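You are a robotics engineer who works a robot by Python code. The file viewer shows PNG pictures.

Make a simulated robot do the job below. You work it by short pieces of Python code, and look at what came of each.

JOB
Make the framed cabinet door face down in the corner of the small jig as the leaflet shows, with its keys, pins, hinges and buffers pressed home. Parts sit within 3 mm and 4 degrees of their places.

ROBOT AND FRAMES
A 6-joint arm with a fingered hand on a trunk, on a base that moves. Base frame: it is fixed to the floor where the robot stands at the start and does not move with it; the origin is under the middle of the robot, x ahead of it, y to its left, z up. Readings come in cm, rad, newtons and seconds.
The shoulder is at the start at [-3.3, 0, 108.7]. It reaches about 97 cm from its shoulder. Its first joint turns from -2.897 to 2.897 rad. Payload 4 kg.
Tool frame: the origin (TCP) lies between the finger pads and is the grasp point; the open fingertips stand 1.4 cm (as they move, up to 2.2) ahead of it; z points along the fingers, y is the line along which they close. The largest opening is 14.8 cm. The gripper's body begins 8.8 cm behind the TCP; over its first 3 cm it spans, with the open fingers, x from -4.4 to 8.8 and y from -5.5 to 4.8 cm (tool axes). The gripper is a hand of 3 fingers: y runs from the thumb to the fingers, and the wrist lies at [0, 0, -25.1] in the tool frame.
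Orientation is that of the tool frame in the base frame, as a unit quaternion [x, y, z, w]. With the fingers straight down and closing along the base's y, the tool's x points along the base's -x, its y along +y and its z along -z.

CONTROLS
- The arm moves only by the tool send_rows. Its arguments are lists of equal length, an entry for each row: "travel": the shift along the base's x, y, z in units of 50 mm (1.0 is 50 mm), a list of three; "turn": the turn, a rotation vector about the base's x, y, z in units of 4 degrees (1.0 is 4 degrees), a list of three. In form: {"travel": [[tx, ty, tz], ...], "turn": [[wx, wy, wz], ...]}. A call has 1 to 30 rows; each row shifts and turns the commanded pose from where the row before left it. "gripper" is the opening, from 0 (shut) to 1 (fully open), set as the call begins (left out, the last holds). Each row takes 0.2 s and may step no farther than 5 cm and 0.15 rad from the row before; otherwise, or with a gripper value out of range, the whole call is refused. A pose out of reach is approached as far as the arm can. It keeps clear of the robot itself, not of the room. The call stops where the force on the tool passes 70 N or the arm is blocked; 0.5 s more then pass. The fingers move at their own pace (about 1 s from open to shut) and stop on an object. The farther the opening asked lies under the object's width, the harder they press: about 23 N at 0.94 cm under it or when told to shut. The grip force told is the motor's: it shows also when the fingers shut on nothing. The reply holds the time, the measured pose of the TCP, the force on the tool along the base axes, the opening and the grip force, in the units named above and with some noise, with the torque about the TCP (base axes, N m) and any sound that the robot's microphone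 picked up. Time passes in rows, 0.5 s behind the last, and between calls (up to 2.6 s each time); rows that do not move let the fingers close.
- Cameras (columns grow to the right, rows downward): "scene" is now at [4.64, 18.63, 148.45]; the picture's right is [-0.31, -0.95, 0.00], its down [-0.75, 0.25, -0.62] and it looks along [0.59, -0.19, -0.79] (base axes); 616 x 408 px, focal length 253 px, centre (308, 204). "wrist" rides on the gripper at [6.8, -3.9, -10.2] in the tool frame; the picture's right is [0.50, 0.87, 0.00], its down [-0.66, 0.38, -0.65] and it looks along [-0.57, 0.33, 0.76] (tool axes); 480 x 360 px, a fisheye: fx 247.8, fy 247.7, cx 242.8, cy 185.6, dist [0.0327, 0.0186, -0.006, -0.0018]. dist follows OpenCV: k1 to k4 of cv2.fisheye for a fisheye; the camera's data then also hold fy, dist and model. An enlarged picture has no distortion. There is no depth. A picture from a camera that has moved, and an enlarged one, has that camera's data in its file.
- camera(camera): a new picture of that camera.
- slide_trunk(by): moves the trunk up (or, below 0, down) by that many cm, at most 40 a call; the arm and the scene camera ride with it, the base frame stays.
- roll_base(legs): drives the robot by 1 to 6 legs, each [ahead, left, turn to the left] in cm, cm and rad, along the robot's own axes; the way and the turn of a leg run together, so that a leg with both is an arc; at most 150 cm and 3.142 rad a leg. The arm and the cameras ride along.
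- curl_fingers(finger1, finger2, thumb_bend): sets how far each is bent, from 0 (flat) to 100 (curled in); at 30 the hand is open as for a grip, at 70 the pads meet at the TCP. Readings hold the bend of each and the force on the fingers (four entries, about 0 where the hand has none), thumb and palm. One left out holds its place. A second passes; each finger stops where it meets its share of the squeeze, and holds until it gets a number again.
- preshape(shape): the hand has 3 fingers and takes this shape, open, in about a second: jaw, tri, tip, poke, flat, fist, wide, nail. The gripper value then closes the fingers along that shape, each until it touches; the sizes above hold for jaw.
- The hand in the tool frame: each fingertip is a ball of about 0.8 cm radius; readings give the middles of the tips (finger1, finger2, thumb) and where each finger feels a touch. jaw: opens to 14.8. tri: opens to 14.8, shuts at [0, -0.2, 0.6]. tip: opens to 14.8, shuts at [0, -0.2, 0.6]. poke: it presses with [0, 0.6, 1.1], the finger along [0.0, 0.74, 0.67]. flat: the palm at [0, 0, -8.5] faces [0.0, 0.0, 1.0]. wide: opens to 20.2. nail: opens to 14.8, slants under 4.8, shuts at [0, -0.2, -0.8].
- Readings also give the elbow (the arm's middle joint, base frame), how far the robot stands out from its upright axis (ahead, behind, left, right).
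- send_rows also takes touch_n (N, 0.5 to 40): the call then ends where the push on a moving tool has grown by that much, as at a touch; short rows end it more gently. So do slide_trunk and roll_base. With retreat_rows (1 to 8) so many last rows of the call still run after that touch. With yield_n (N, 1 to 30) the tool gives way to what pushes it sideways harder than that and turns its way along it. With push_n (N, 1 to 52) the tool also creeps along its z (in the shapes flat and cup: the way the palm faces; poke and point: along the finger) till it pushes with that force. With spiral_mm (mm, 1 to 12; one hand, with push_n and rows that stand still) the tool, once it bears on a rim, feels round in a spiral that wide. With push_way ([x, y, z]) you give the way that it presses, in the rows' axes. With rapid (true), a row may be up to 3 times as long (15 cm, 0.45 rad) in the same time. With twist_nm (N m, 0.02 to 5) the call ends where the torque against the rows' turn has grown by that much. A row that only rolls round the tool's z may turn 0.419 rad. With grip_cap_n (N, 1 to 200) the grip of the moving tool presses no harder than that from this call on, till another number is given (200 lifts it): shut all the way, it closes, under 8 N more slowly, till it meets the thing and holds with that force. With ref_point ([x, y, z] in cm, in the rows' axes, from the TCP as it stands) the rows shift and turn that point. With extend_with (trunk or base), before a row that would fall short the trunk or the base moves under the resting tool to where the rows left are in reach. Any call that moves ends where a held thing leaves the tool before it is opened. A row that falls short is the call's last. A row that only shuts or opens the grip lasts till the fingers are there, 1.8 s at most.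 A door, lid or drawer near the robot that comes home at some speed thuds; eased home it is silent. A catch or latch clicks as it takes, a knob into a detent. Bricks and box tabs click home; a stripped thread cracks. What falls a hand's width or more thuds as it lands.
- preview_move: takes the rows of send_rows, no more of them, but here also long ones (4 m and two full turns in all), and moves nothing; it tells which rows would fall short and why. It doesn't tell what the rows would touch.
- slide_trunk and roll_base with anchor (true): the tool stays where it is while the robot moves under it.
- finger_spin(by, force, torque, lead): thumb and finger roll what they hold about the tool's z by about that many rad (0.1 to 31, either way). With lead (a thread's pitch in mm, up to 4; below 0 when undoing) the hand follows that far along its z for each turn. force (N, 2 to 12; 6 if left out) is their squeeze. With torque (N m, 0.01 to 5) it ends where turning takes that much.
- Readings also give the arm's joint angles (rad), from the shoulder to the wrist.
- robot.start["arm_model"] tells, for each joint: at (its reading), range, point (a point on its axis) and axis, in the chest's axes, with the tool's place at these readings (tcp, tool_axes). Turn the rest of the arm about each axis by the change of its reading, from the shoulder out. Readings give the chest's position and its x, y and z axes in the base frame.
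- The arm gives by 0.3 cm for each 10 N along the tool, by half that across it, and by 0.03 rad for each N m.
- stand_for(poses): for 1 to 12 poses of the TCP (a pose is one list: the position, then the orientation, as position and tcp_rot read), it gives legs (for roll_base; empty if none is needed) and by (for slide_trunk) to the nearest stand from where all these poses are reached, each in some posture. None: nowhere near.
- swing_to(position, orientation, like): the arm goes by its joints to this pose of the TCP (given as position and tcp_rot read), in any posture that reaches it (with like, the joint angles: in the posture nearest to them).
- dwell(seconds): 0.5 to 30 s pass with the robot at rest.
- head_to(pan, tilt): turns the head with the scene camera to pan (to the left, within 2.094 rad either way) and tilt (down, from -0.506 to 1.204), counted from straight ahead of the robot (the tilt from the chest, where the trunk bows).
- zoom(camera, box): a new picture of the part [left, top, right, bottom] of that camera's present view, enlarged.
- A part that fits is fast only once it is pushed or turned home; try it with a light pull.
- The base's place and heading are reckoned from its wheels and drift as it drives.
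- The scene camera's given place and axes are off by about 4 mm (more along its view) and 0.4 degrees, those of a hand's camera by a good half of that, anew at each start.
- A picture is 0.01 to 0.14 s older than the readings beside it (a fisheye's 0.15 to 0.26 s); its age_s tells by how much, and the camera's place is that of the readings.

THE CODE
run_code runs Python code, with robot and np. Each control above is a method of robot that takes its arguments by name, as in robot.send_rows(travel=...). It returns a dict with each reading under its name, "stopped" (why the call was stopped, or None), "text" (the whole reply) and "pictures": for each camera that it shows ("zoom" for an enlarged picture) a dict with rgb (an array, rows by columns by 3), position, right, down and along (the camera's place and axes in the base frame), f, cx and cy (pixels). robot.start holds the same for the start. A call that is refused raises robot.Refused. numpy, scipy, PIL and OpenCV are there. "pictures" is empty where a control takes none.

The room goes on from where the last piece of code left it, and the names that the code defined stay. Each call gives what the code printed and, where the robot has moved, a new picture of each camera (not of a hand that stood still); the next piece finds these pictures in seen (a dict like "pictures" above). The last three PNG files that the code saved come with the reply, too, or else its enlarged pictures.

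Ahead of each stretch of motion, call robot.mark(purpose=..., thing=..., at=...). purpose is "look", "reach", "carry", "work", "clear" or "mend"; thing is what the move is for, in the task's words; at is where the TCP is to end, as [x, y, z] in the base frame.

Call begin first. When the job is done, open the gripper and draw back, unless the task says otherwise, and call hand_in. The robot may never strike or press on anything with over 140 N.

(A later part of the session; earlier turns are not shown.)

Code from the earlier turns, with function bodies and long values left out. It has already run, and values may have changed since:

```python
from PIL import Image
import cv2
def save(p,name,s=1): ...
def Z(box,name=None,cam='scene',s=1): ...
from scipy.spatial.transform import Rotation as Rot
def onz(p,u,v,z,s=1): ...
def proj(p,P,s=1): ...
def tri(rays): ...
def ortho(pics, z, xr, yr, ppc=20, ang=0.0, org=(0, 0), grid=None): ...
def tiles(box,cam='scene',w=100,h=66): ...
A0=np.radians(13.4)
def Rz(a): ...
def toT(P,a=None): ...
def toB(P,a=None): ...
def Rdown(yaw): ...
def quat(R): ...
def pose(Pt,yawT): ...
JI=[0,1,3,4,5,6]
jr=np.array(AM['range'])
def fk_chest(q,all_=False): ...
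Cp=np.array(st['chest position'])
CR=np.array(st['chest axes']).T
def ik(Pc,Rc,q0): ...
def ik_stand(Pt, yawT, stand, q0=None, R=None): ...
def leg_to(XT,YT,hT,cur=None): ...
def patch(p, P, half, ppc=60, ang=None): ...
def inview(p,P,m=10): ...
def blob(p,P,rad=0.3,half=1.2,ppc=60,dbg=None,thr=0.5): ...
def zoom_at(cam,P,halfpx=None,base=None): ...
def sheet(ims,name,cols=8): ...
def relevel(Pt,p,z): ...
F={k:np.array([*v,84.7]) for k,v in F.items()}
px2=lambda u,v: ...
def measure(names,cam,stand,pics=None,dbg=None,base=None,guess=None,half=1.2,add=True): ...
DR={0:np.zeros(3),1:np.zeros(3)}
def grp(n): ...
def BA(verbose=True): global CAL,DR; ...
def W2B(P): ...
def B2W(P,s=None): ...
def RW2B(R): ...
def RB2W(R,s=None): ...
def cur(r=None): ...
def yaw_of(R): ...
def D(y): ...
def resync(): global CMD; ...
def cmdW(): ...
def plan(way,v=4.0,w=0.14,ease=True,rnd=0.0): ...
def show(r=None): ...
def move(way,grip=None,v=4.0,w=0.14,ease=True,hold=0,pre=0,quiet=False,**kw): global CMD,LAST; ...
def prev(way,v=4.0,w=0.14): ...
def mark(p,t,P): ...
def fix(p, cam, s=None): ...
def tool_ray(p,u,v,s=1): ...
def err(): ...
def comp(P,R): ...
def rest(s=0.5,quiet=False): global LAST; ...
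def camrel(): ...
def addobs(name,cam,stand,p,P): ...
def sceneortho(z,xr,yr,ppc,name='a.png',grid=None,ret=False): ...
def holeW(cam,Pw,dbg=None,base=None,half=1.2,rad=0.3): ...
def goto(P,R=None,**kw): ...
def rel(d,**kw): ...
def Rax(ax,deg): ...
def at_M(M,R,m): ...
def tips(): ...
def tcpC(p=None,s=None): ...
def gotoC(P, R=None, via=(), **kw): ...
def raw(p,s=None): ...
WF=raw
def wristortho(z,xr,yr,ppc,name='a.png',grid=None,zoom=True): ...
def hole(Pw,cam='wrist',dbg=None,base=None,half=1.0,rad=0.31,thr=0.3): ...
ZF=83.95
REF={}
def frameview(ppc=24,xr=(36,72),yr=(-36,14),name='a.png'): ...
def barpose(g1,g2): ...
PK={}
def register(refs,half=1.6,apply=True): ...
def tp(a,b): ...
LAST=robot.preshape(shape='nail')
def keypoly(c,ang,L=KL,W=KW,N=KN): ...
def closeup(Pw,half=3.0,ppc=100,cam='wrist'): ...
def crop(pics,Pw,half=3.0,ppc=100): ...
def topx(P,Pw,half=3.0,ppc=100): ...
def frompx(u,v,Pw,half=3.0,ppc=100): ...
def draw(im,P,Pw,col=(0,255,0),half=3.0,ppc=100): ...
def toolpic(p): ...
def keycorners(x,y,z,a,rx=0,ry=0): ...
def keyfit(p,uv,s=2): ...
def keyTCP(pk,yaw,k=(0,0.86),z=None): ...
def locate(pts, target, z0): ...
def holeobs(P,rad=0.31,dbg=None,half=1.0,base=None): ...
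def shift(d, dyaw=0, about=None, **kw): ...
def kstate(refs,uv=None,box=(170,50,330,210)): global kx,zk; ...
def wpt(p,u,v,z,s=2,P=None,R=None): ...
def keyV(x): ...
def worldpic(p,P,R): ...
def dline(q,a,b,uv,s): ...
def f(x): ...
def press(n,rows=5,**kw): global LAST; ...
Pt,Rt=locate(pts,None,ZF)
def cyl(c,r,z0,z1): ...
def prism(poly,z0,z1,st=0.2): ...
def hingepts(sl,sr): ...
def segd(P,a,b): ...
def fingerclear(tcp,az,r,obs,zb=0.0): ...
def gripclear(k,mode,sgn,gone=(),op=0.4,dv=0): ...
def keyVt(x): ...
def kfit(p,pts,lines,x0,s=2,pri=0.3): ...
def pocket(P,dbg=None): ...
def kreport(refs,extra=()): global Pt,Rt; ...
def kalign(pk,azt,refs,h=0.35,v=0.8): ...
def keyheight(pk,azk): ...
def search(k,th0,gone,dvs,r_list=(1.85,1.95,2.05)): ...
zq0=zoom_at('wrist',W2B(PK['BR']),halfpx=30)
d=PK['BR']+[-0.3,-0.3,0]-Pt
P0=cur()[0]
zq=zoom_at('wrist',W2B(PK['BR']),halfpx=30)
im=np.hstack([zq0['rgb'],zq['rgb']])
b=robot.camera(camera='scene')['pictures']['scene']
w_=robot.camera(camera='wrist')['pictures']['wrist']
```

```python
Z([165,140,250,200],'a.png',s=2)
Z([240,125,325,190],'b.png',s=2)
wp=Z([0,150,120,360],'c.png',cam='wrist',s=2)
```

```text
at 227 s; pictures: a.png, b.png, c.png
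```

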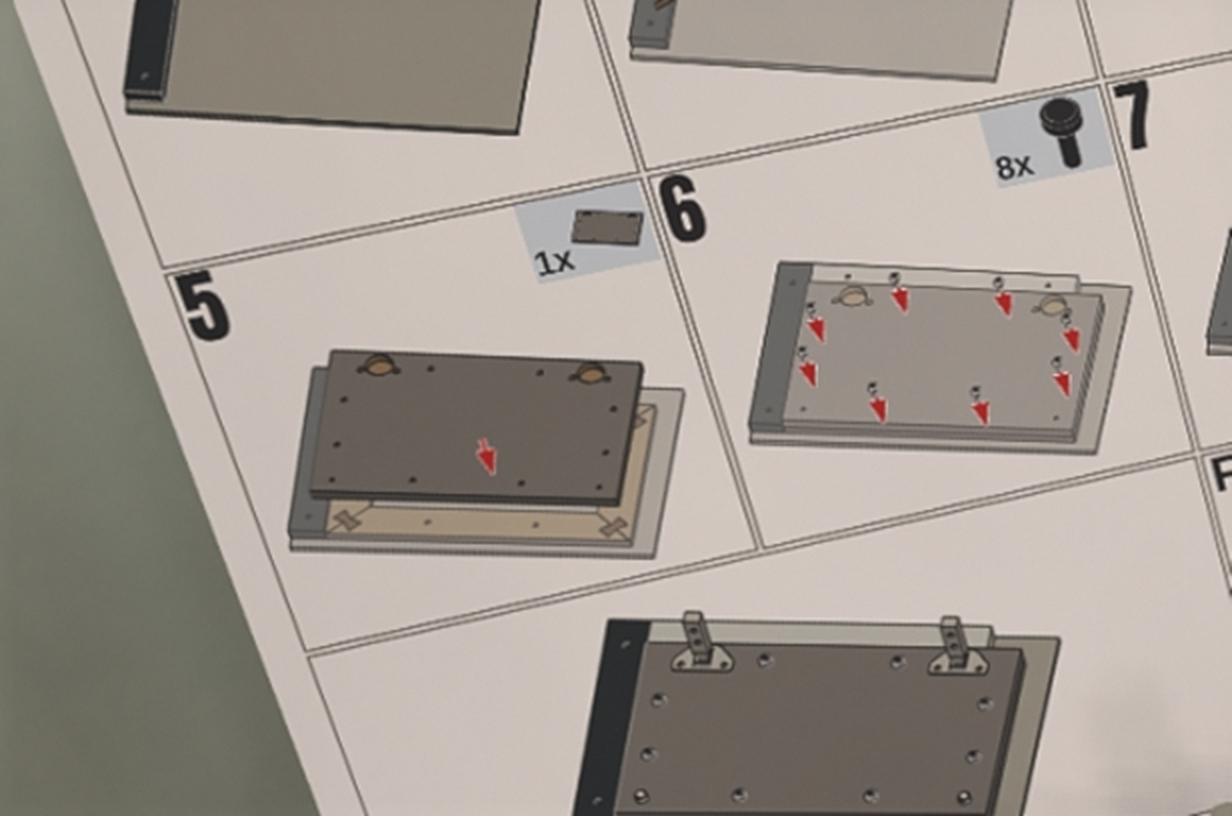

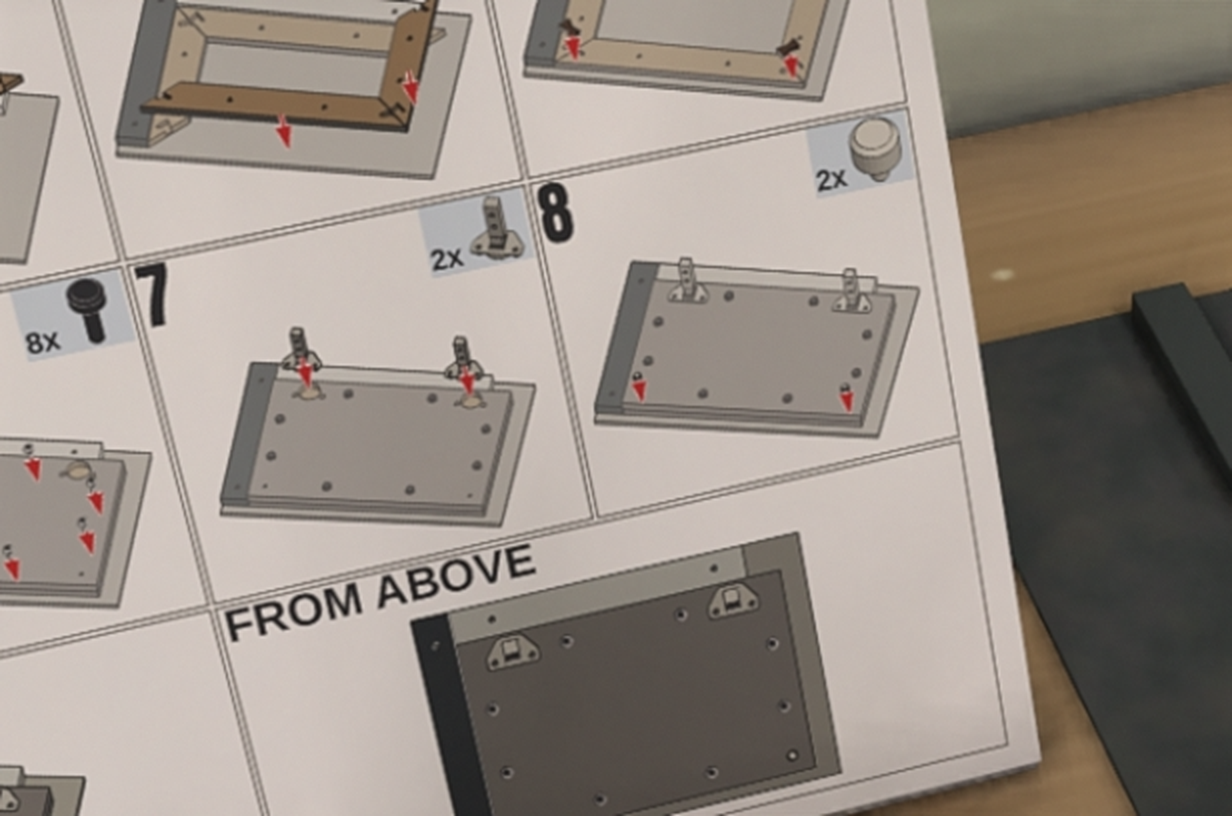

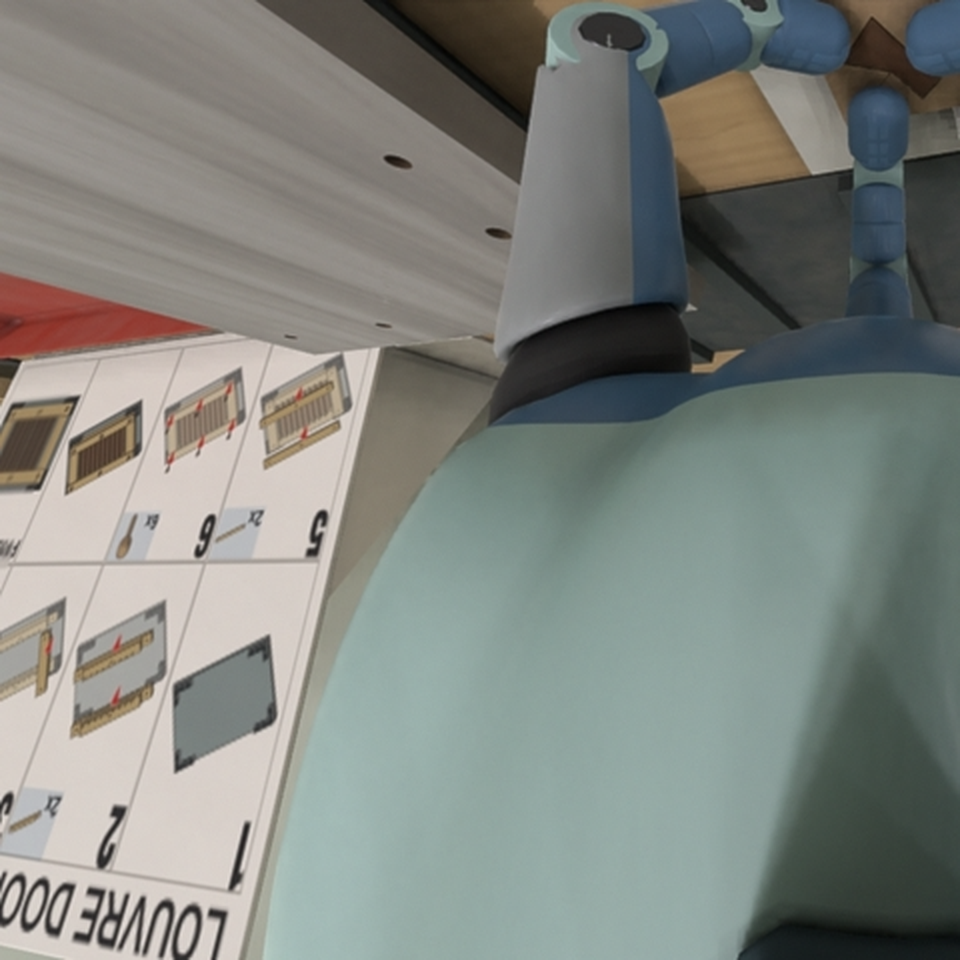

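```python
print(jr,JI,Cp,CR)
def H(az,pitch=0,roll=0):
    a,p=np.radians(az),np.radians(pitch)
    zz=np.array([np.cos(a)*np.cos(p),np.sin(a)*np.cos(p),np.sin(p)]);xx=np.array([-np.sin(a),np.cos(a),0.]);yy=np.cross(zz,xx)
    return np.c_[xx,yy,zz]@Rz(np.radians(roll))
print(H(0),H(0,-90),D(-90))
for k,j in enumerate(robot.start['arm_model']['joints'] if 'joints' in robot.start['arm_model'] else [robot.start['arm_model']]): print(k,j)
```

```text
[[-2.862  2.862]
 [-1.466  2.059]
 [ 0.     0.   ]
 [ 0.035  2.566]
 [-2.862  2.862]
 [-2.007  2.007]
 [-3.002  3.002]] [0, 1, 3, 4, 5, 6] [ -6.21  -0.04 109.17] [[ 0.987  0.     0.161]
 [ 0.     1.     0.   ]
 [-0.161  0.     0.987]]
[[0. 0. 1.]
 [1. 0. 0.]
 [0. 1. 0.]] [[ 0.  1.  0.]
 [ 1.  0.  0.]
 [ 0.  0. -1.]] [[-0.  1.  0.]
 [ 1.  0.  0.]
 [ 0.  0. -1.]]
0 {'at': [0.57439, -0.00349, 0.0, 1.72788, 0.09128, 1.28212, -2.16526], 'range': [[-2.86234, 2.86234], [-1.46608, 2.05949], [0.0, 0.0], [0.03491, 2.56563], [-2.86234, 2.86234], [-2.00713, 2.00713], [-3.00197, 3.00197]], 'point': [[3.0, 0.0, -16.75], [3.0, 0.0, 0.0], [2.97, 0.02, 11.23], [6.08, -2.0, 37.45], [15.75, -8.25, 39.52], [35.25, -20.87, 35.92], [36.37, -20.87, 29.01]], 'axis': [[0.0, 0.0, -1.0], [0.5433, 0.8396, 0.0], [0.0, 0.0, 0.0], [0.5433, 0.8396, 0.0], [0.8297, -0.5369, -0.1531], [0.5527, 0.8285, 0.0901], [0.1609, -0.0001, -0.987]], 'slides': [False, False, False, False, False, False, False], 'tcp': [39.28, -20.87, 11.18], 'tool_axes': [[-0.987, 0.0, -0.1609], [0.0, 1.0, -0.0001], [0.1609, -0.0001, -0.987]]}
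at 227 s; pictures: none, as the robot has not moved
```

```python
from scipy.spatial.transform import Slerp
def simpath(way,stand,q0,n=6,verbose=True):
    q=np.array(q0,float);out=[]
    for (P0,R0),(P1,R1) in zip(way[:-1],way[1:]):
        sl=Slerp([0,1],Rot.from_matrix([R0,R1]));mx=0;me=0;m5=9
        for f_ in np.linspace(0,1,n+1)[1:]:
            P=np.array(P0,float)*(1-f_)+np.array(P1,float)*f_
            qn,e=ik_stand(P,0,stand,q0=q,R=sl(f_).as_matrix());mx=max(mx,np.abs(qn-q).max());me=max(me,e);q=qn;m5=min(m5,abs(q[5]))
        if verbose: print('  ',np.round(P1,1),np.round(q[JI],2),'maxstep %.2f err %.2f min|q5| %.2f'%(mx,me,m5))
        out.append(q)
    return out
for st in [(-10,-22,0),(-14,-28,0),(-5,-25,0),(-12,-15,0)]:
    print(st)
    way=[([63-16.4+st[0],-29.2-4.2+st[1],98],D(-44)),([27,-54.4,97],H(-5,-45)),([26,-54.4,86],H(0)),([38.5,-54.4,86],H(0)),([33,-54.4,86],H(0)),([38,-54.4,88],H(0,8)),([37.2,-16.8,88],H(-45,8)),([37.2,-16.8,85],H(-45,8)),([29,-8.6,85],H(-45,8)),([32,-12,100],H(-30,-45)),([30,-20,98],D(-90))]
    simpath(way,st,LAST['joint angles'])
```

```text
(-10, -22, 0)
   [ 27.  -54.4  97. ] [ 0.97  0.27  2.23  1.66  0.69 -2.3 ] maxstep 0.34 err 0.00 min|q5| 0.64
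   [ 26.  -54.4  86. ] [ 1.1   1.04  2.07  1.99  1.69 -3.  ] maxstep 0.28 err 2.94 min|q5| 0.85
   [ 38.5 -54.4  86. ] [ 0.83  1.05  1.91  2.32  1.61 -3.  ] maxstep 0.06 err 2.50 min|q5| 1.61
   [ 33.  -54.4  86. ] [ 0.94  1.04  2.    2.19  1.66 -3.  ] maxstep 0.02 err 1.42 min|q5| 1.62
   [ 38.  -54.4  88. ] [ 0.83  1.09  1.89  2.33  1.76 -3.  ] maxstep 0.02 err 1.27 min|q5| 1.68
   [ 37.2 -16.8  88. ] [ 0.16  0.98  2.42  2.86  2.01 -3.  ] maxstep 0.31 err 19.98 min|q5| 1.87
   [ 37.2 -16.8  85. ] [ 0.16  1.06  2.36  2.86  2.01 -3.  ] maxstep 0.01 err 20.03 min|q5| 2.01
   [29.  -8.6 85. ] [ 0.03  1.01  2.57  2.86  2.01 -3.  ] maxstep 0.04 err 23.28 min|q5| 2.01
   [ 32 -12 100] [-0.59  0.1   2.31  1.72 -0.78 -0.87] maxstep 1.92 err 21.53 min|q5| 0.34
   [ 30 -20  98] [-0.16  0.12  2.05  2.86 -0.78 -2.79] maxstep 0.50 err 3.53 min|q5| 0.51
(-14, -28, 0)
   [ 27.  -54.4  97. ] [ 0.79  0.22  2.29  1.84  0.58 -2.34] maxstep 0.44 err 0.00 min|q5| 0.55
   [ 26.  -54.4  86. ] [ 0.92  1.    2.17  2.17  1.7  -3.  ] maxstep 0.31 err 3.99 min|q5| 0.77
   [ 38.5 -54.4  86. ] [ 0.67  1.02  1.96  2.47  1.6  -3.  ] maxstep 0.06 err 3.44 min|q5| 1.60
   [ 33.  -54.4  86. ] [ 0.77  1.01  2.06  2.35  1.67 -3.  ] maxstep 0.02 err 2.16 min|q5| 1.61
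   [ 38.  -54.4  88. ] [ 0.67  1.06  1.93  2.48  1.76 -3.  ] maxstep 0.02 err 1.99 min|q5| 1.68
   [ 37.2 -16.8  88. ] [ 0.05  0.97  2.29  2.86  1.89 -3.  ] maxstep 0.37 err 22.12 min|q5| 1.87
   [ 37.2 -16.8  85. ] [ 0.05  1.06  2.22  2.86  1.92 -3.  ] maxstep 0.02 err 22.15 min|q5| 1.89
   [29.  -8.6 85. ] [-0.08  1.06  2.4   2.86  2.01 -3.  ] maxstep 0.04 err 25.16 min|q5| 1.96
   [ 32 -12 100] [-0.66  0.24  2.09  1.83 -0.84 -0.96] maxstep 2.01 err 23.65 min|q5| 0.46
   [ 30 -20  98] [-0.27  0.23  1.89  2.86 -0.85 -2.69] maxstep 0.42 err 3.40 min|q5| 0.60
(-5, -25, 0)
   [ 27.  -54.4  97. ] [ 1.05  0.19  2.39  1.69  0.74 -2.42] maxstep 0.34 err 0.00 min|q5| 0.65
   [ 26.  -54.4  86. ] [ 1.2   1.02  2.16  1.84  1.67 -3.  ] maxstep 0.27 err 5.02 min|q5| 0.91
   [ 38.5 -54.4  86. ] [ 0.89  1.02  2.05  2.23  1.67 -3.  ] maxstep 0.07 err 4.62 min|q5| 1.67
   [ 33.  -54.4  86. ] [ 1.01  1.02  2.12  2.07  1.69 -3.  ] maxstep 0.03 err 3.54 min|q5| 1.68
   [ 38.  -54.4  88. ] [ 0.88  1.07  2.03  2.25  1.83 -3.  ] maxstep 0.03 err 3.40 min|q5| 1.71
   [ 37.2 -16.8  88. ] [ 0.13  0.94  2.57  2.86  2.01 -3.  ] maxstep 0.47 err 21.06 min|q5| 2.01
   [ 37.2 -16.8  85. ] [ 0.12  1.02  2.51  2.86  2.01 -3.  ] maxstep 0.01 err 21.17 min|q5| 2.01
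   [29.  -8.6 85. ] [-0.03  1.05  2.57  2.86  2.01 -3.  ] maxstep 0.03 err 25.16 min|q5| 2.01
   [ 32 -12 100] [-0.76  0.07  2.38  1.79 -0.88 -0.79] maxstep 1.87 err 23.46 min|q5| 0.17
   [ 30 -20  98] [-0.25  0.02  2.2   2.86 -0.75 -2.69] maxstep 0.46 err 3.08 min|q5| 0.55
(-12, -15, 0)
   [ 27.  -54.4  97. ] [ 1.03  0.41  1.99  1.5   0.72 -2.15] maxstep 0.29 err 0.00 min|q5| 0.70
   [ 26.  -54.4  86. ] [ 1.12  1.1   1.89  2.04  1.66 -3.  ] maxstep 0.28 err 0.04 min|q5| 0.85
   [ 38.5 -54.4  86. ] [ 0.9   1.11  1.68  2.26  1.51 -2.87] maxstep 0.04 err 0.00 min|q5| 1.51
   [ 33.  -54.4  86. ] [ 0.98  1.1   1.79  2.18  1.59 -2.93] maxstep 0.02 err 0.00 min|q5| 1.52
   [ 38.  -54.4  88. ] [ 0.9   1.14  1.66  2.3   1.65 -2.88] maxstep 0.02 err 0.00 min|q5| 1.60
   [ 37.2 -16.8  88. ] [ 0.26  0.99  2.36  2.86  1.99 -3.  ] maxstep 0.33 err 17.66 min|q5| 1.74
   [ 37.2 -16.8  85. ] [ 0.26  1.08  2.29  2.86  2.01 -3.  ] maxstep 0.02 err 17.72 min|q5| 1.99
   [29.  -8.6 85. ] [ 0.16  1.    2.55  2.86  2.01 -3.  ] maxstep 0.05 err 20.55 min|q5| 2.01
   [ 32 -12 100] [-0.37  0.06  2.35  1.57 -0.63 -0.89] maxstep 1.61 err 18.76 min|q5| 0.16
   [ 30 -20  98] [-0.    0.17  1.99  2.86 -0.8  -2.95] maxstep 0.60 err 4.10 min|q5| 0.40
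at 227 s; pictures: none, as the robot has not moved
```

```python
for st in [(-10,-22,0),(-14,-28,0),(-18,-22,0),(-12,-15,0),(-20,-15,0),(-16,-8,0)]:
    print(st)
    way=[([26,-54.4,88],H(0)),([26,-54.4,86],H(0)),([38.5,-54.4,86],H(0)),([33,-54.4,86],H(0)),([38,-54.4,88],H(0,8)),([37.2,-16.8,88],H(-45,8)),([37.2,-16.8,85],H(-45,8)),([29,-8.6,85],H(-45,0))]
    simpath(way,st,[1.0,1.0,0,2.0,-1.0,-1.6,0])
```

```text
(-10, -22, 0)
   [ 26.  -54.4  86. ] [ 1.08  1.07  2.12 -1.09 -1.75 -0.04] maxstep 0.15 err 0.00 min|q5| 1.75
   [ 38.5 -54.4  86. ] [ 0.83  1.05  1.92 -0.82 -1.62  0.13] maxstep 0.05 err 0.00 min|q5| 1.62
   [ 33.  -54.4  86. ] [ 0.93  1.05  2.02 -0.92 -1.69  0.06] maxstep 0.02 err 0.00 min|q5| 1.63
   [ 38.  -54.4  88. ] [ 0.83  1.09  1.9  -0.8  -1.77  0.12] maxstep 0.02 err 0.00 min|q5| 1.71
   [ 37.2 -16.8  88. ] [-0.56  1.05  1.96  1.34 -1.8  -0.01] maxstep 0.46 err 0.58 min|q5| 1.80
   [ 37.2 -16.8  85. ] [-0.55  1.13  1.9   1.34 -1.8   0.01] maxstep 0.01 err 0.00 min|q5| 1.80
   [29.  -8.6 85. ] [-0.84  1.07  1.98  1.62 -1.69  0.02] maxstep 0.05 err 0.00 min|q5| 1.69
(-14, -28, 0)
   [ 26.  -54.4  86. ] [ 0.89  1.05  2.21 -0.91 -1.81 -0.1 ] maxstep 0.24 err 0.00 min|q5| 1.80
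   [ 38.5 -54.4  86. ] [ 0.67  1.03  1.97 -0.66 -1.62  0.09] maxstep 0.05 err 0.00 min|q5| 1.62
   [ 33.  -54.4  86. ] [ 0.75  1.03  2.09 -0.75 -1.71  0.02] maxstep 0.02 err 0.00 min|q5| 1.63
   [ 38.  -54.4  88. ] [ 0.67  1.07  1.95 -0.65 -1.77  0.08] maxstep 0.03 err 0.00 min|q5| 1.72
   [ 37.2 -16.8  88. ] [-0.62  1.09  1.74  1.36 -1.77 -0.2 ] maxstep 0.41 err 0.00 min|q5| 1.77
   [ 37.2 -16.8  85. ] [-0.61  1.17  1.68  1.36 -1.77 -0.18] maxstep 0.01 err 0.00 min|q5| 1.77
   [29.  -8.6 85. ] [-0.86  1.11  1.74  1.62 -1.7  -0.18] maxstep 0.04 err 0.00 min|q5| 1.70
(-18, -22, 0)
   [ 26.  -54.4  86. ] [ 0.91  1.05  2.   -0.9  -1.68  0.07] maxstep 0.10 err 0.00 min|q5| 1.67
   [ 38.5 -54.4  86. ] [ 0.71  1.07  1.73 -0.71 -1.48  0.22] maxstep 0.05 err 0.00 min|q5| 1.48
   [ 33.  -54.4  86. ] [ 0.79  1.06  1.86 -0.78 -1.57  0.16] maxstep 0.02 err 0.00 min|q5| 1.49
   [ 38.  -54.4  88. ] [ 0.71  1.11  1.71 -0.68 -1.62  0.21] maxstep 0.03 err 0.00 min|q5| 1.59
   [ 37.2 -16.8  88. ] [-0.47  1.08  1.73  1.22 -1.72 -0.2 ] maxstep 0.36 err 0.00 min|q5| 1.71
   [ 37.2 -16.8  85. ] [-0.47  1.16  1.68  1.22 -1.73 -0.18] maxstep 0.01 err 0.00 min|q5| 1.72
   [29.  -8.6 85. ] [-0.72  1.08  1.81  1.48 -1.67 -0.14] maxstep 0.04 err 0.00 min|q5| 1.67
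(-12, -15, 0)
   [ 26.  -54.4  86. ] [ 1.12  1.1   1.89 -1.1  -1.66  0.14] maxstep 0.15 err 0.00 min|q5| 1.66
   [ 38.5 -54.4  86. ] [ 0.89  1.11  1.68 -0.88 -1.51  0.27] maxstep 0.04 err 0.00 min|q5| 1.51
   [ 33.  -54.4  86. ] [ 0.98  1.09  1.79 -0.97 -1.59  0.21] maxstep 0.02 err 0.00 min|q5| 1.52
   [ 38.  -54.4  88. ] [ 0.9   1.14  1.66 -0.84 -1.65  0.26] maxstep 0.02 err 0.00 min|q5| 1.60
   [ 37.2 -16.8  88. ] [-0.39  1.04  2.01  1.18 -1.79  0.03] maxstep 0.41 err 0.00 min|q5| 1.75
   [ 37.2 -16.8  85. ] [-0.38  1.12  1.95  1.18 -1.8   0.05] maxstep 0.01 err 0.00 min|q5| 1.79
   [29.  -8.6 85. ] [-0.68  1.05  2.09  1.47 -1.68  0.11] maxstep 0.05 err 0.00 min|q5| 1.68
(-20, -15, 0)
   [ 26.  -54.4  86. ] [ 0.97  1.1   1.77 -0.95 -1.57  0.22] maxstep 0.24 err 0.00 min|q5| 1.57
   [ 38.5 -54.4  86. ] [ 0.78  1.15  1.48 -0.79 -1.37  0.36] maxstep 0.06 err 0.00 min|q5| 1.37
   [ 33.  -54.4  86. ] [ 0.86  1.12  1.62 -0.85 -1.47  0.3 ] maxstep 0.03 err 0.00 min|q5| 1.39
   [ 38.  -54.4  88. ] [ 0.78  1.19  1.46 -0.74 -1.51  0.34] maxstep 0.03 err 0.00 min|q5| 1.48
   [ 37.2 -16.8  88. ] [-0.33  1.06  1.77  1.08 -1.69 -0.16] maxstep 0.34 err 0.00 min|q5| 1.59
   [ 37.2 -16.8  85. ] [-0.32  1.14  1.71  1.08 -1.7  -0.14] maxstep 0.01 err 0.00 min|q5| 1.69
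   [29.  -8.6 85. ] [-0.57  1.05  1.9   1.34 -1.64 -0.07] maxstep 0.04 err 0.00 min|q5| 1.64
(-16, -8, 0)
   [ 26.  -54.4  86. ] [ 1.11  1.16  1.61 -1.08 -1.56  0.33] maxstep 0.36 err 0.00 min|q5| 1.55
   [ 38.5 -54.4  86. ] [ 0.92  1.21  1.35 -0.93 -1.37  0.46] maxstep 0.05 err 0.00 min|q5| 1.37
   [ 33.  -54.4  86. ] [ 0.99  1.18  1.48 -0.98 -1.46  0.4 ] maxstep 0.02 err 0.00 min|q5| 1.39
   [ 38.  -54.4  88. ] [ 0.92  1.25  1.32 -0.86 -1.51  0.45] maxstep 0.03 err 0.00 min|q5| 1.47
   [ 37.2 -16.8  88. ] [-0.2   1.03  1.96  0.98 -1.74 -0.01] maxstep 0.36 err 0.00 min|q5| 1.58
   [ 37.2 -16.8  85. ] [-0.2   1.11  1.9   0.98 -1.75  0.01] maxstep 0.01 err 0.00 min|q5| 1.75
   [29.  -8.6 85. ] [-0.47  1.03  2.12  1.26 -1.69  0.12] maxstep 0.05 err 0.00 min|q5| 1.69
at 227 s; pictures: none, as the robot has not moved
```

```python
def fkW(q,st):
    P,R,pts=fk_chest(q,True);c_=Cp-[-0.26,-0.18,0];Rb=Rz(st[2]);o=np.array([st[0],st[1],0])
    return Rb@(CR@P+c_)+o,Rb@CR@R,[Rb@(CR@p+c_)+o for p in pts]
st=(-18,-22,0)
qa,e=ik_stand([60-16.4+st[0],-29.2-4.2+st[1],97],0,st,q0=LAST['joint angles'],R=D(-44));print(qa,e)
qb,e=ik_stand([24,-54.4,86.5],0,st,q0=[1.0,1.0,0,2.0,-1.0,-1.6,0],R=H(0));print(qb,e)
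for f_ in np.linspace(0,1,11):
    P,R,pts=fkW(qa*(1-f_)+qb*f_,st);print(np.round(P,1),np.round(R[:,2],2),np.round(pts[2],1),np.round(pts[4],1))
```

```text
[ 0.653  0.519  0.     1.451  0.113  1.046 -1.507] 2.592733181507647e-14
[ 0.951  1.042  0.     2.044 -0.944 -1.7    0.046] 2.3157414816818537e-14
[ 25.6 -55.4  97. ] [-0. -0. -1.] [  1.1 -35.2 136.1] [ 25.6 -55.4 122.1]
[ 25.7 -61.3  92.8] [ 0.07 -0.18 -0.98] [  1.7 -36.7 134.8] [ 24.  -56.9 117.4]
[ 25.9 -66.1  89.5] [ 0.15 -0.32 -0.93] [  2.2 -38.2 133.5] [ 22.1 -58.  112.9]
[ 26.3 -69.4  86.9] [ 0.26 -0.42 -0.87] [  2.5 -39.7 132. ] [ 19.8 -58.8 108.6]
[ 27.  -71.2  84.8] [ 0.39 -0.48 -0.79] [  2.7 -41.2 130.6] [ 17.2 -59.2 104.6]
[ 27.8 -71.2  83.2] [ 0.53 -0.47 -0.7 ] [  2.8 -42.7 129.1] [ 14.4 -59.3 100.8]
[ 28.4 -69.6  82.1] [ 0.68 -0.42 -0.6 ] [  2.7 -44.2 127.5] [ 11.4 -59.   97.2]
[ 28.6 -66.6  81.7] [ 0.81 -0.33 -0.49] [  2.5 -45.7 125.9] [  8.3 -58.3  94. ]
[ 28.  -62.6  82.2] [ 0.91 -0.21 -0.36] [  2.2 -47.1 124.3] [  5.2 -57.3  91.2]
[ 26.5 -58.4  83.8] [ 0.98 -0.09 -0.19] [  1.7 -48.4 122.6] [  2.  -56.   88.7]
[ 24.  -54.4  86.5] [ 1.  0. -0.] [  1.2 -49.7 120.9] [ -1.1 -54.4  86.5]
at 227 s; pictures: none, as the robot has not moved
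```

```python
resync()
mark('clear','key',[56,-29,99])
move([([62.5,-29.2,89],None),([56,-29,99],None)],grip=4.2/14.8)
mark('reach','panel',[21.6,-55.2,99])
x,y,h=LAST['robot x, y, heading'];print(B2W([x,y,0]),h-A0)
lg=leg_to(-18,-22,0);print(lg)
LAST=robot.roll_base(legs=[lg]);show()
STAND=3;DR[3]=np.zeros(3);resync()
print(LAST['robot x, y, heading'],cur()[0])
```

```text
t=228.6 stop=None P=[ 55.979 -29.06   99.07 ] yaw=-44.31 tilt=0.57 dcmd=[-0.021 -0.06   0.07 ] F=[ 0.529  0.49  -0.6  ] T=[-0.01   0.002  0.01 ] w=4.0 gf=0.1
   tips [[2.47, 1.53, -0.8], [-2.43, 1.49, -0.73], [0.01, -2.89, -0.82]] ff [0.1, 0.0, 0.0, 0.0, 0.1, 0.1] bend [63.0, 63.0, 51.0] q [0.693, 0.424, 0.0, 1.562, 0.131, 1.03, -1.555]
   > joints allow a turn about the tool's z of: [4.538, -1.396]
[16.424  4.248  0.   ] -0.0038741197672401417
[-34.57595910425171, -25.48728742492219, 0.0038741197672401417]
t=231.5 stop=None P=[ 21.607 -54.069  99.01 ] yaw=-44.05 tilt=0.49 dcmd=[-34.393 -25.069   0.01 ] F=[-0.427 -0.926 -0.3  ] T=[-0.01   0.002  0.01 ] w=4.0 gf=0.0
   tips [[2.47, 1.53, -0.8], [-2.43, 1.49, -0.73], [0.01, -2.89, -0.82]] ff [0.1, 0.1, 0.1, 0.0, 0.1, 0.1] bend [63.0, 63.0, 51.0] q [0.691, 0.426, 0.0, 1.56, 0.126, 1.033, -1.552]
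[-12.54, -25.16, 0.227] [ 21.864 -54.891  99.01 ]
at 232 s; pictures: scene, wrist
```

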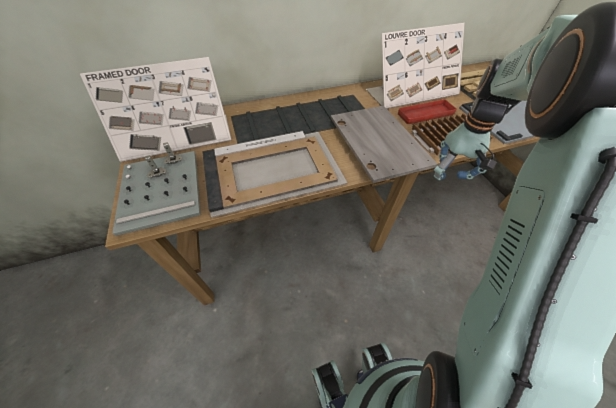

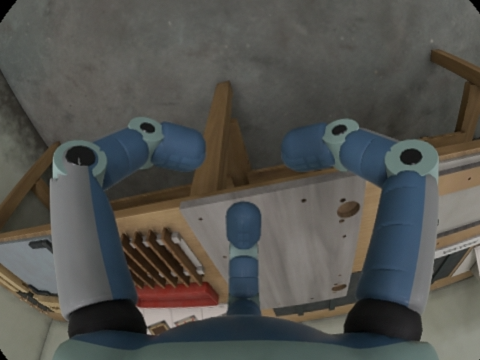

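```python
refs=dict(REF);refs.update({k:F[k] for k in ['pA1','pA2','pH1','pH2','pB1','pB2','pF1','pF2']})
DR[3]=DR[2].copy()
register(refs);register(refs)
print(DR[3],cur()[0])
Z([320,95,460,195],'a.png',s=2)
Z([170,150,400,320],'b.png',cam='wrist',s=2)
```

```text
reg 0.014601811066403023 [-0.432 -0.283] scale 0.9983192660638561 {'Ha': (-0.01, -0.04), 'Hb': (0.01, -0.02), 'La': (-0.0, -0.06), 'Lb': (0.02, -0.06), 'Fa': (0.06, -0.03), 'Fb': (0.06, -0.01), 'Ra': (0.05, -0.01), 'Rb': (0.07, -0.02), 'wsL': (-0.1, -0.02), 'wsR': (-0.07, 0.01), 'pA1': (-0.05, 0.03), 'pA2': (-0.08, 0.03), 'pH1': (-0.04, 0.03), 'pH2': (0.0, 0.02), 'pB1': (0.02, 0.01), 'pB2': (0.05, 0.02), 'pF1': (-0.04, 0.04), 'pF2': (0.04, 0.06)}
reg 0.0029709067551510694 [-0.003 -0.003] scale 0.9983285932821562 {'Ha': (0.0, -0.04), 'Hb': (0.01, -0.02), 'La': (-0.0, -0.06), 'Lb': (0.01, -0.06), 'Fa': (0.05, -0.03), 'Fb': (0.06, -0.01), 'Ra': (0.04, -0.01), 'Rb': (0.07, -0.02), 'wsL': (-0.1, -0.02), 'wsR': (-0.06, 0.01), 'pA1': (-0.05, 0.03), 'pA2': (-0.07, 0.03), 'pH1': (-0.04, 0.03), 'pH2': (-0.0, 0.02), 'pB1': (0.02, 0.01), 'pB2': (0.05, 0.02), 'pF1': (-0.04, 0.05), 'pF2': (0.04, 0.06)}
[-0.752  0.393 -0.001] [ 21.188 -54.349  99.01 ]
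at 232 s; pictures: a.png, b.png
```

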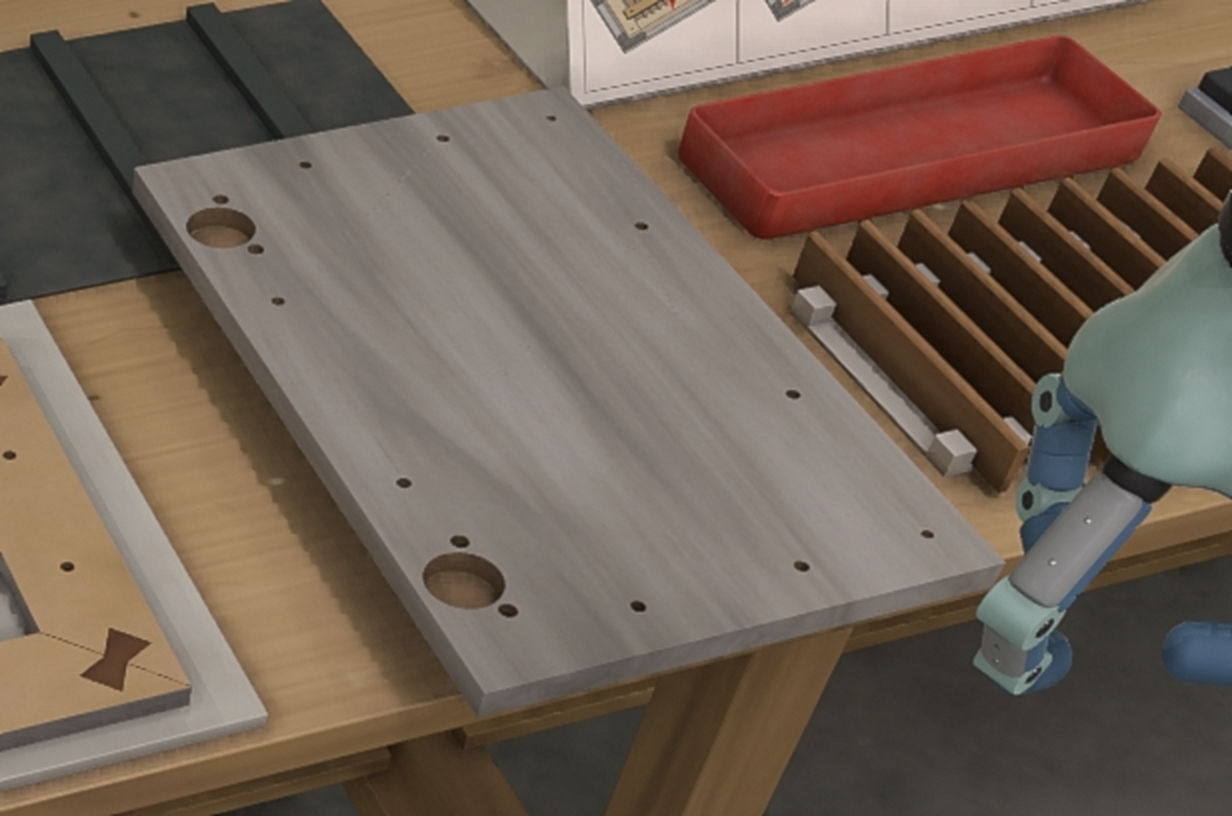

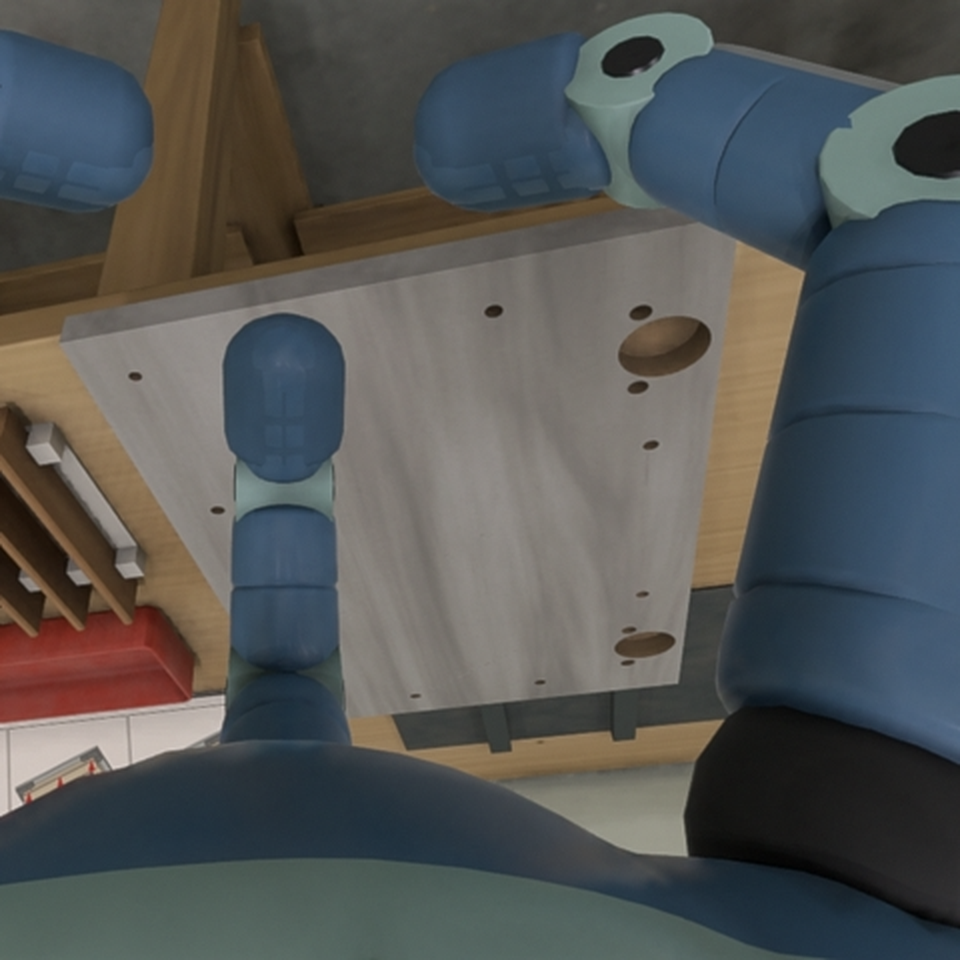

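```python
st=(-18.4,-21.7,0)
Pg=np.array([23,-54.4,87.3]);Rg=H(0)
qb,e=ik_stand(Pg,0,st,q0=[1.0,1.0,0,2.0,-1.0,-1.6,0],R=Rg);print(qb,e)
mark('reach','panel',Pg)
try:
    LAST=robot.swing_to(position=[float(v) for v in W2B(Pg)],orientation=[float(v) for v in Rot.from_matrix(RW2B(Rg)).as_quat()],like=[float(v) for v in qb])
    resync();show()
    LAST=robot.preshape(shape='jaw');show();resync()
    print(cur())
except robot.Refused as e: print('refused',e)
```

```text
[ 0.97   1.022  0.     2.059 -0.963 -1.698  0.05 ] 3.3878337739110395e-14
t=235.0 stop=None P=[ 22.94  -54.377  87.33 ] yaw=-160.10 tilt=89.91 dcmd=[0. 0. 0.] F=[ 0.154  1.505 -0.9  ] T=[-0.024 -0.015  0.01 ] w=4.0 gf=0.2
   tips [[2.47, 1.35, -0.8], [-2.43, 1.49, -0.73], [0.01, -2.89, -0.82]] ff [0.0, 0.1, 0.0, 0.1, 0.0, 0.0] bend [63.0, 62.0, 51.0] q [0.962, 1.023, 0.0, 2.035, -0.958, -1.682, 0.072]
t=235.9 stop=None P=[ 22.957 -54.391  87.32 ] yaw=-141.57 tilt=89.95 dcmd=[ 0.017 -0.014 -0.01 ] F=[-0.07  -0.292  0.4  ] T=[-0.005  0.022  0.02 ] w=14.04 gf=0.0
   tips [[6.93, 3.97, 0.58], [-6.95, 3.97, 0.61], [-0.07, -8.07, 0.62]] ff [0.0, 0.0, 0.1, 0.0, 0.0, 0.1] bend [31.0, 31.0, 32.0] q [0.962, 1.025, 0.0, 2.033, -0.96, -1.684, 0.068]
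(array([ 22.957, -54.391,  87.32 ]), array([[-0.005,  0.001,  1.   ],
       [ 1.   , -0.001,  0.005],
       [ 0.001,  1.   , -0.001]]))
at 236 s; pictures: scene, wrist
```

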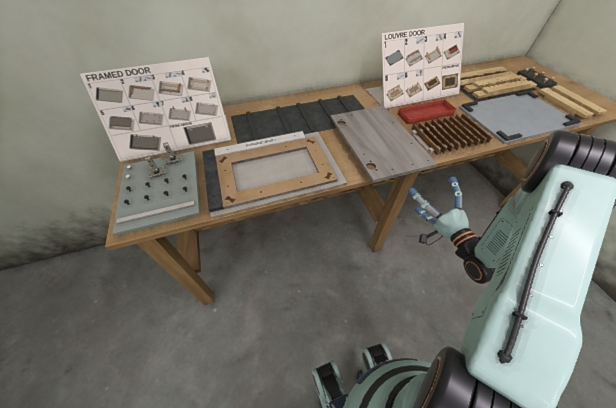

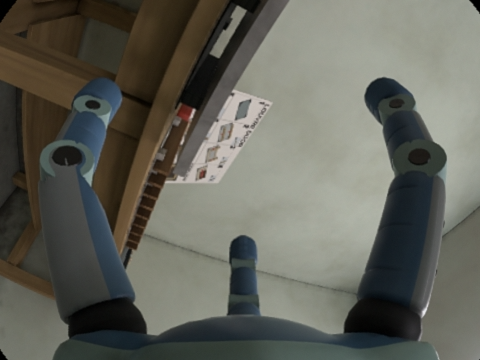

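```python
import cv2
def planeview(pics,O,U,V,ur,vr,ppc,name=None,gain=1.0):
    us=np.arange(ur[0],ur[1],np.sign(ur[1]-ur[0])/ppc);vs=np.arange(vr[0],vr[1],np.sign(vr[1]-vr[0])/ppc)
    G_=np.array(O,float)+us[None,:,None]*np.array(U,float)+vs[:,None,None]*np.array(V,float)
    o=W2B([0,0,0]);M=np.array([W2B(e)-o for e in np.eye(3)]).T
    Gb=G_.reshape(-1,3)@M.T+o
    out=np.zeros((len(vs),len(us),3),np.uint8)
    for p in pics:
        uv=proj(p,Gb).reshape(len(vs),len(us),2).astype(np.float32);h,w=p['rgb'].shape[:2]
        ok=(uv[...,0]>1)&(uv[...,0]<w-2)&(uv[...,1]>1)&(uv[...,1]<h-2)&(((Gb-p['position'])@np.array(p['along'])).reshape(uv.shape[:2])>0)
        im=cv2.remap(p['rgb'],uv[...,0]-.5,uv[...,1]-.5,cv2.INTER_CUBIC);out[ok]=im[ok]
    out=(255*(out/255.)**(1/gain)).astype(np.uint8)
    if name: Image.fromarray(out).save(name)
    return out
def wtiles(box,step=110):
    x0,y0,x1,y1=box;nx=int(np.ceil((x1-x0)/step));ny=int(np.ceil((y1-y0)/step));L=[WF(robot.camera(camera='wrist')['pictures']['wrist'])]
    for i in range(nx):
        for j in range(ny):
            L.append(WF(Z([x0+(x1-x0)*i/nx,y0+(y1-y0)*j/ny,x0+(x1-x0)*(i+1)/nx,y0+(y1-y0)*(j+1)/ny],cam='wrist')))
    return L
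WT=wtiles([110,0,320,220])
im=planeview(WT,[35,0,0],[0,1,0],[0,0,1],(-38,-72),(92,74),40,'a.png',gain=1.5)
print(B2W(WT[0]['position']))
```

```text
[ 12.176 -47.058  83.36 ]
at 236 s; pictures: a.png
```

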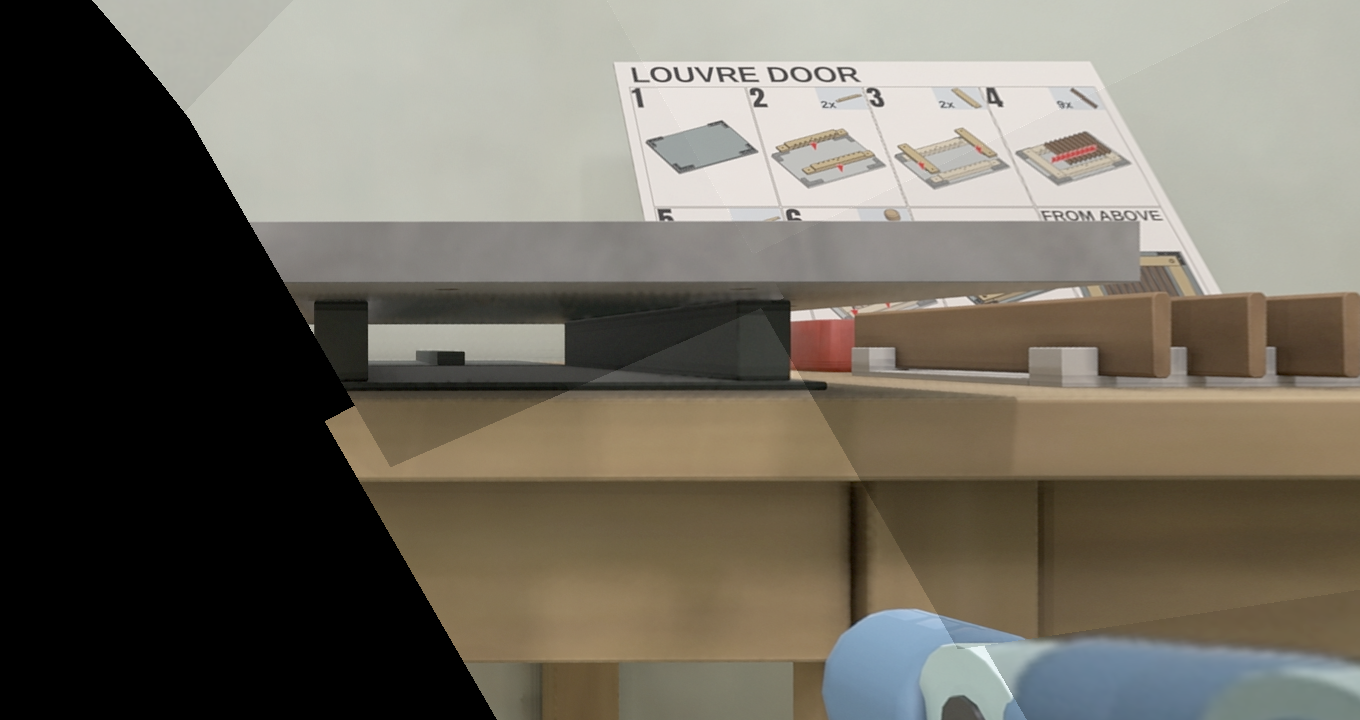

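```python
resync()
mark('reach','panel',[32,-54.45,86.3])
move([([32,-54.45,86.3],H(0))],grip=3.7/14.8,v=2.5,hold=2)
WT=wtiles([60,0,420,280],step=125)
im=planeview(WT,[35,0,0],[0,1,0],[0,0,1],(-44,-68),(92,76),50,'a.png',gain=1.5)
print(B2W(WT[0]['position']),tcpC()[0],tips())
Pt,Rt=cur()
tp=[toolpic(p) for p in [robot.camera(camera='wrist')['pictures']['wrist']]]
im=planeview(WT,[0,cur()[0][1],0],[1,0,0],[0,0,1],(20,42),(92,76),50,'b.png',gain=1.5)
```

```text
t=237.9 stop=None P=[ 31.826 -54.536  86.19 ] yaw=-141.86 tilt=89.95 dcmd=[-0.174 -0.086 -0.11 ] F=[ 0.195 -0.046  0.1  ] T=[0.012 0.007 0.01 ] w=4.22 gf=5.3
   tips [[2.36, 1.46, 0.63], [-2.39, 1.4, 0.62], [0.05, -3.24, 0.62]] ff [0.0, 0.1, 0.1, 0.0, 0.0, 0.1] bend [59.0, 59.0, 57.0] q [0.799, 1.054, 0.0, 1.85, -0.785, -1.566, 0.169]
   > mean force: [0.22, -0.06, -0.27]
   > joints allow a turn about the tool's z of: [2.793, -3.142]
[ 21.044 -47.126  82.28 ] [ 31.904 -54.488  86.176] [[ 32.469 -52.181  87.652]
 [ 32.435 -56.931  87.587]
 [ 32.444 -54.486  82.95 ]]
at 238 s; pictures: scene, wrist, a.png, b.png
```

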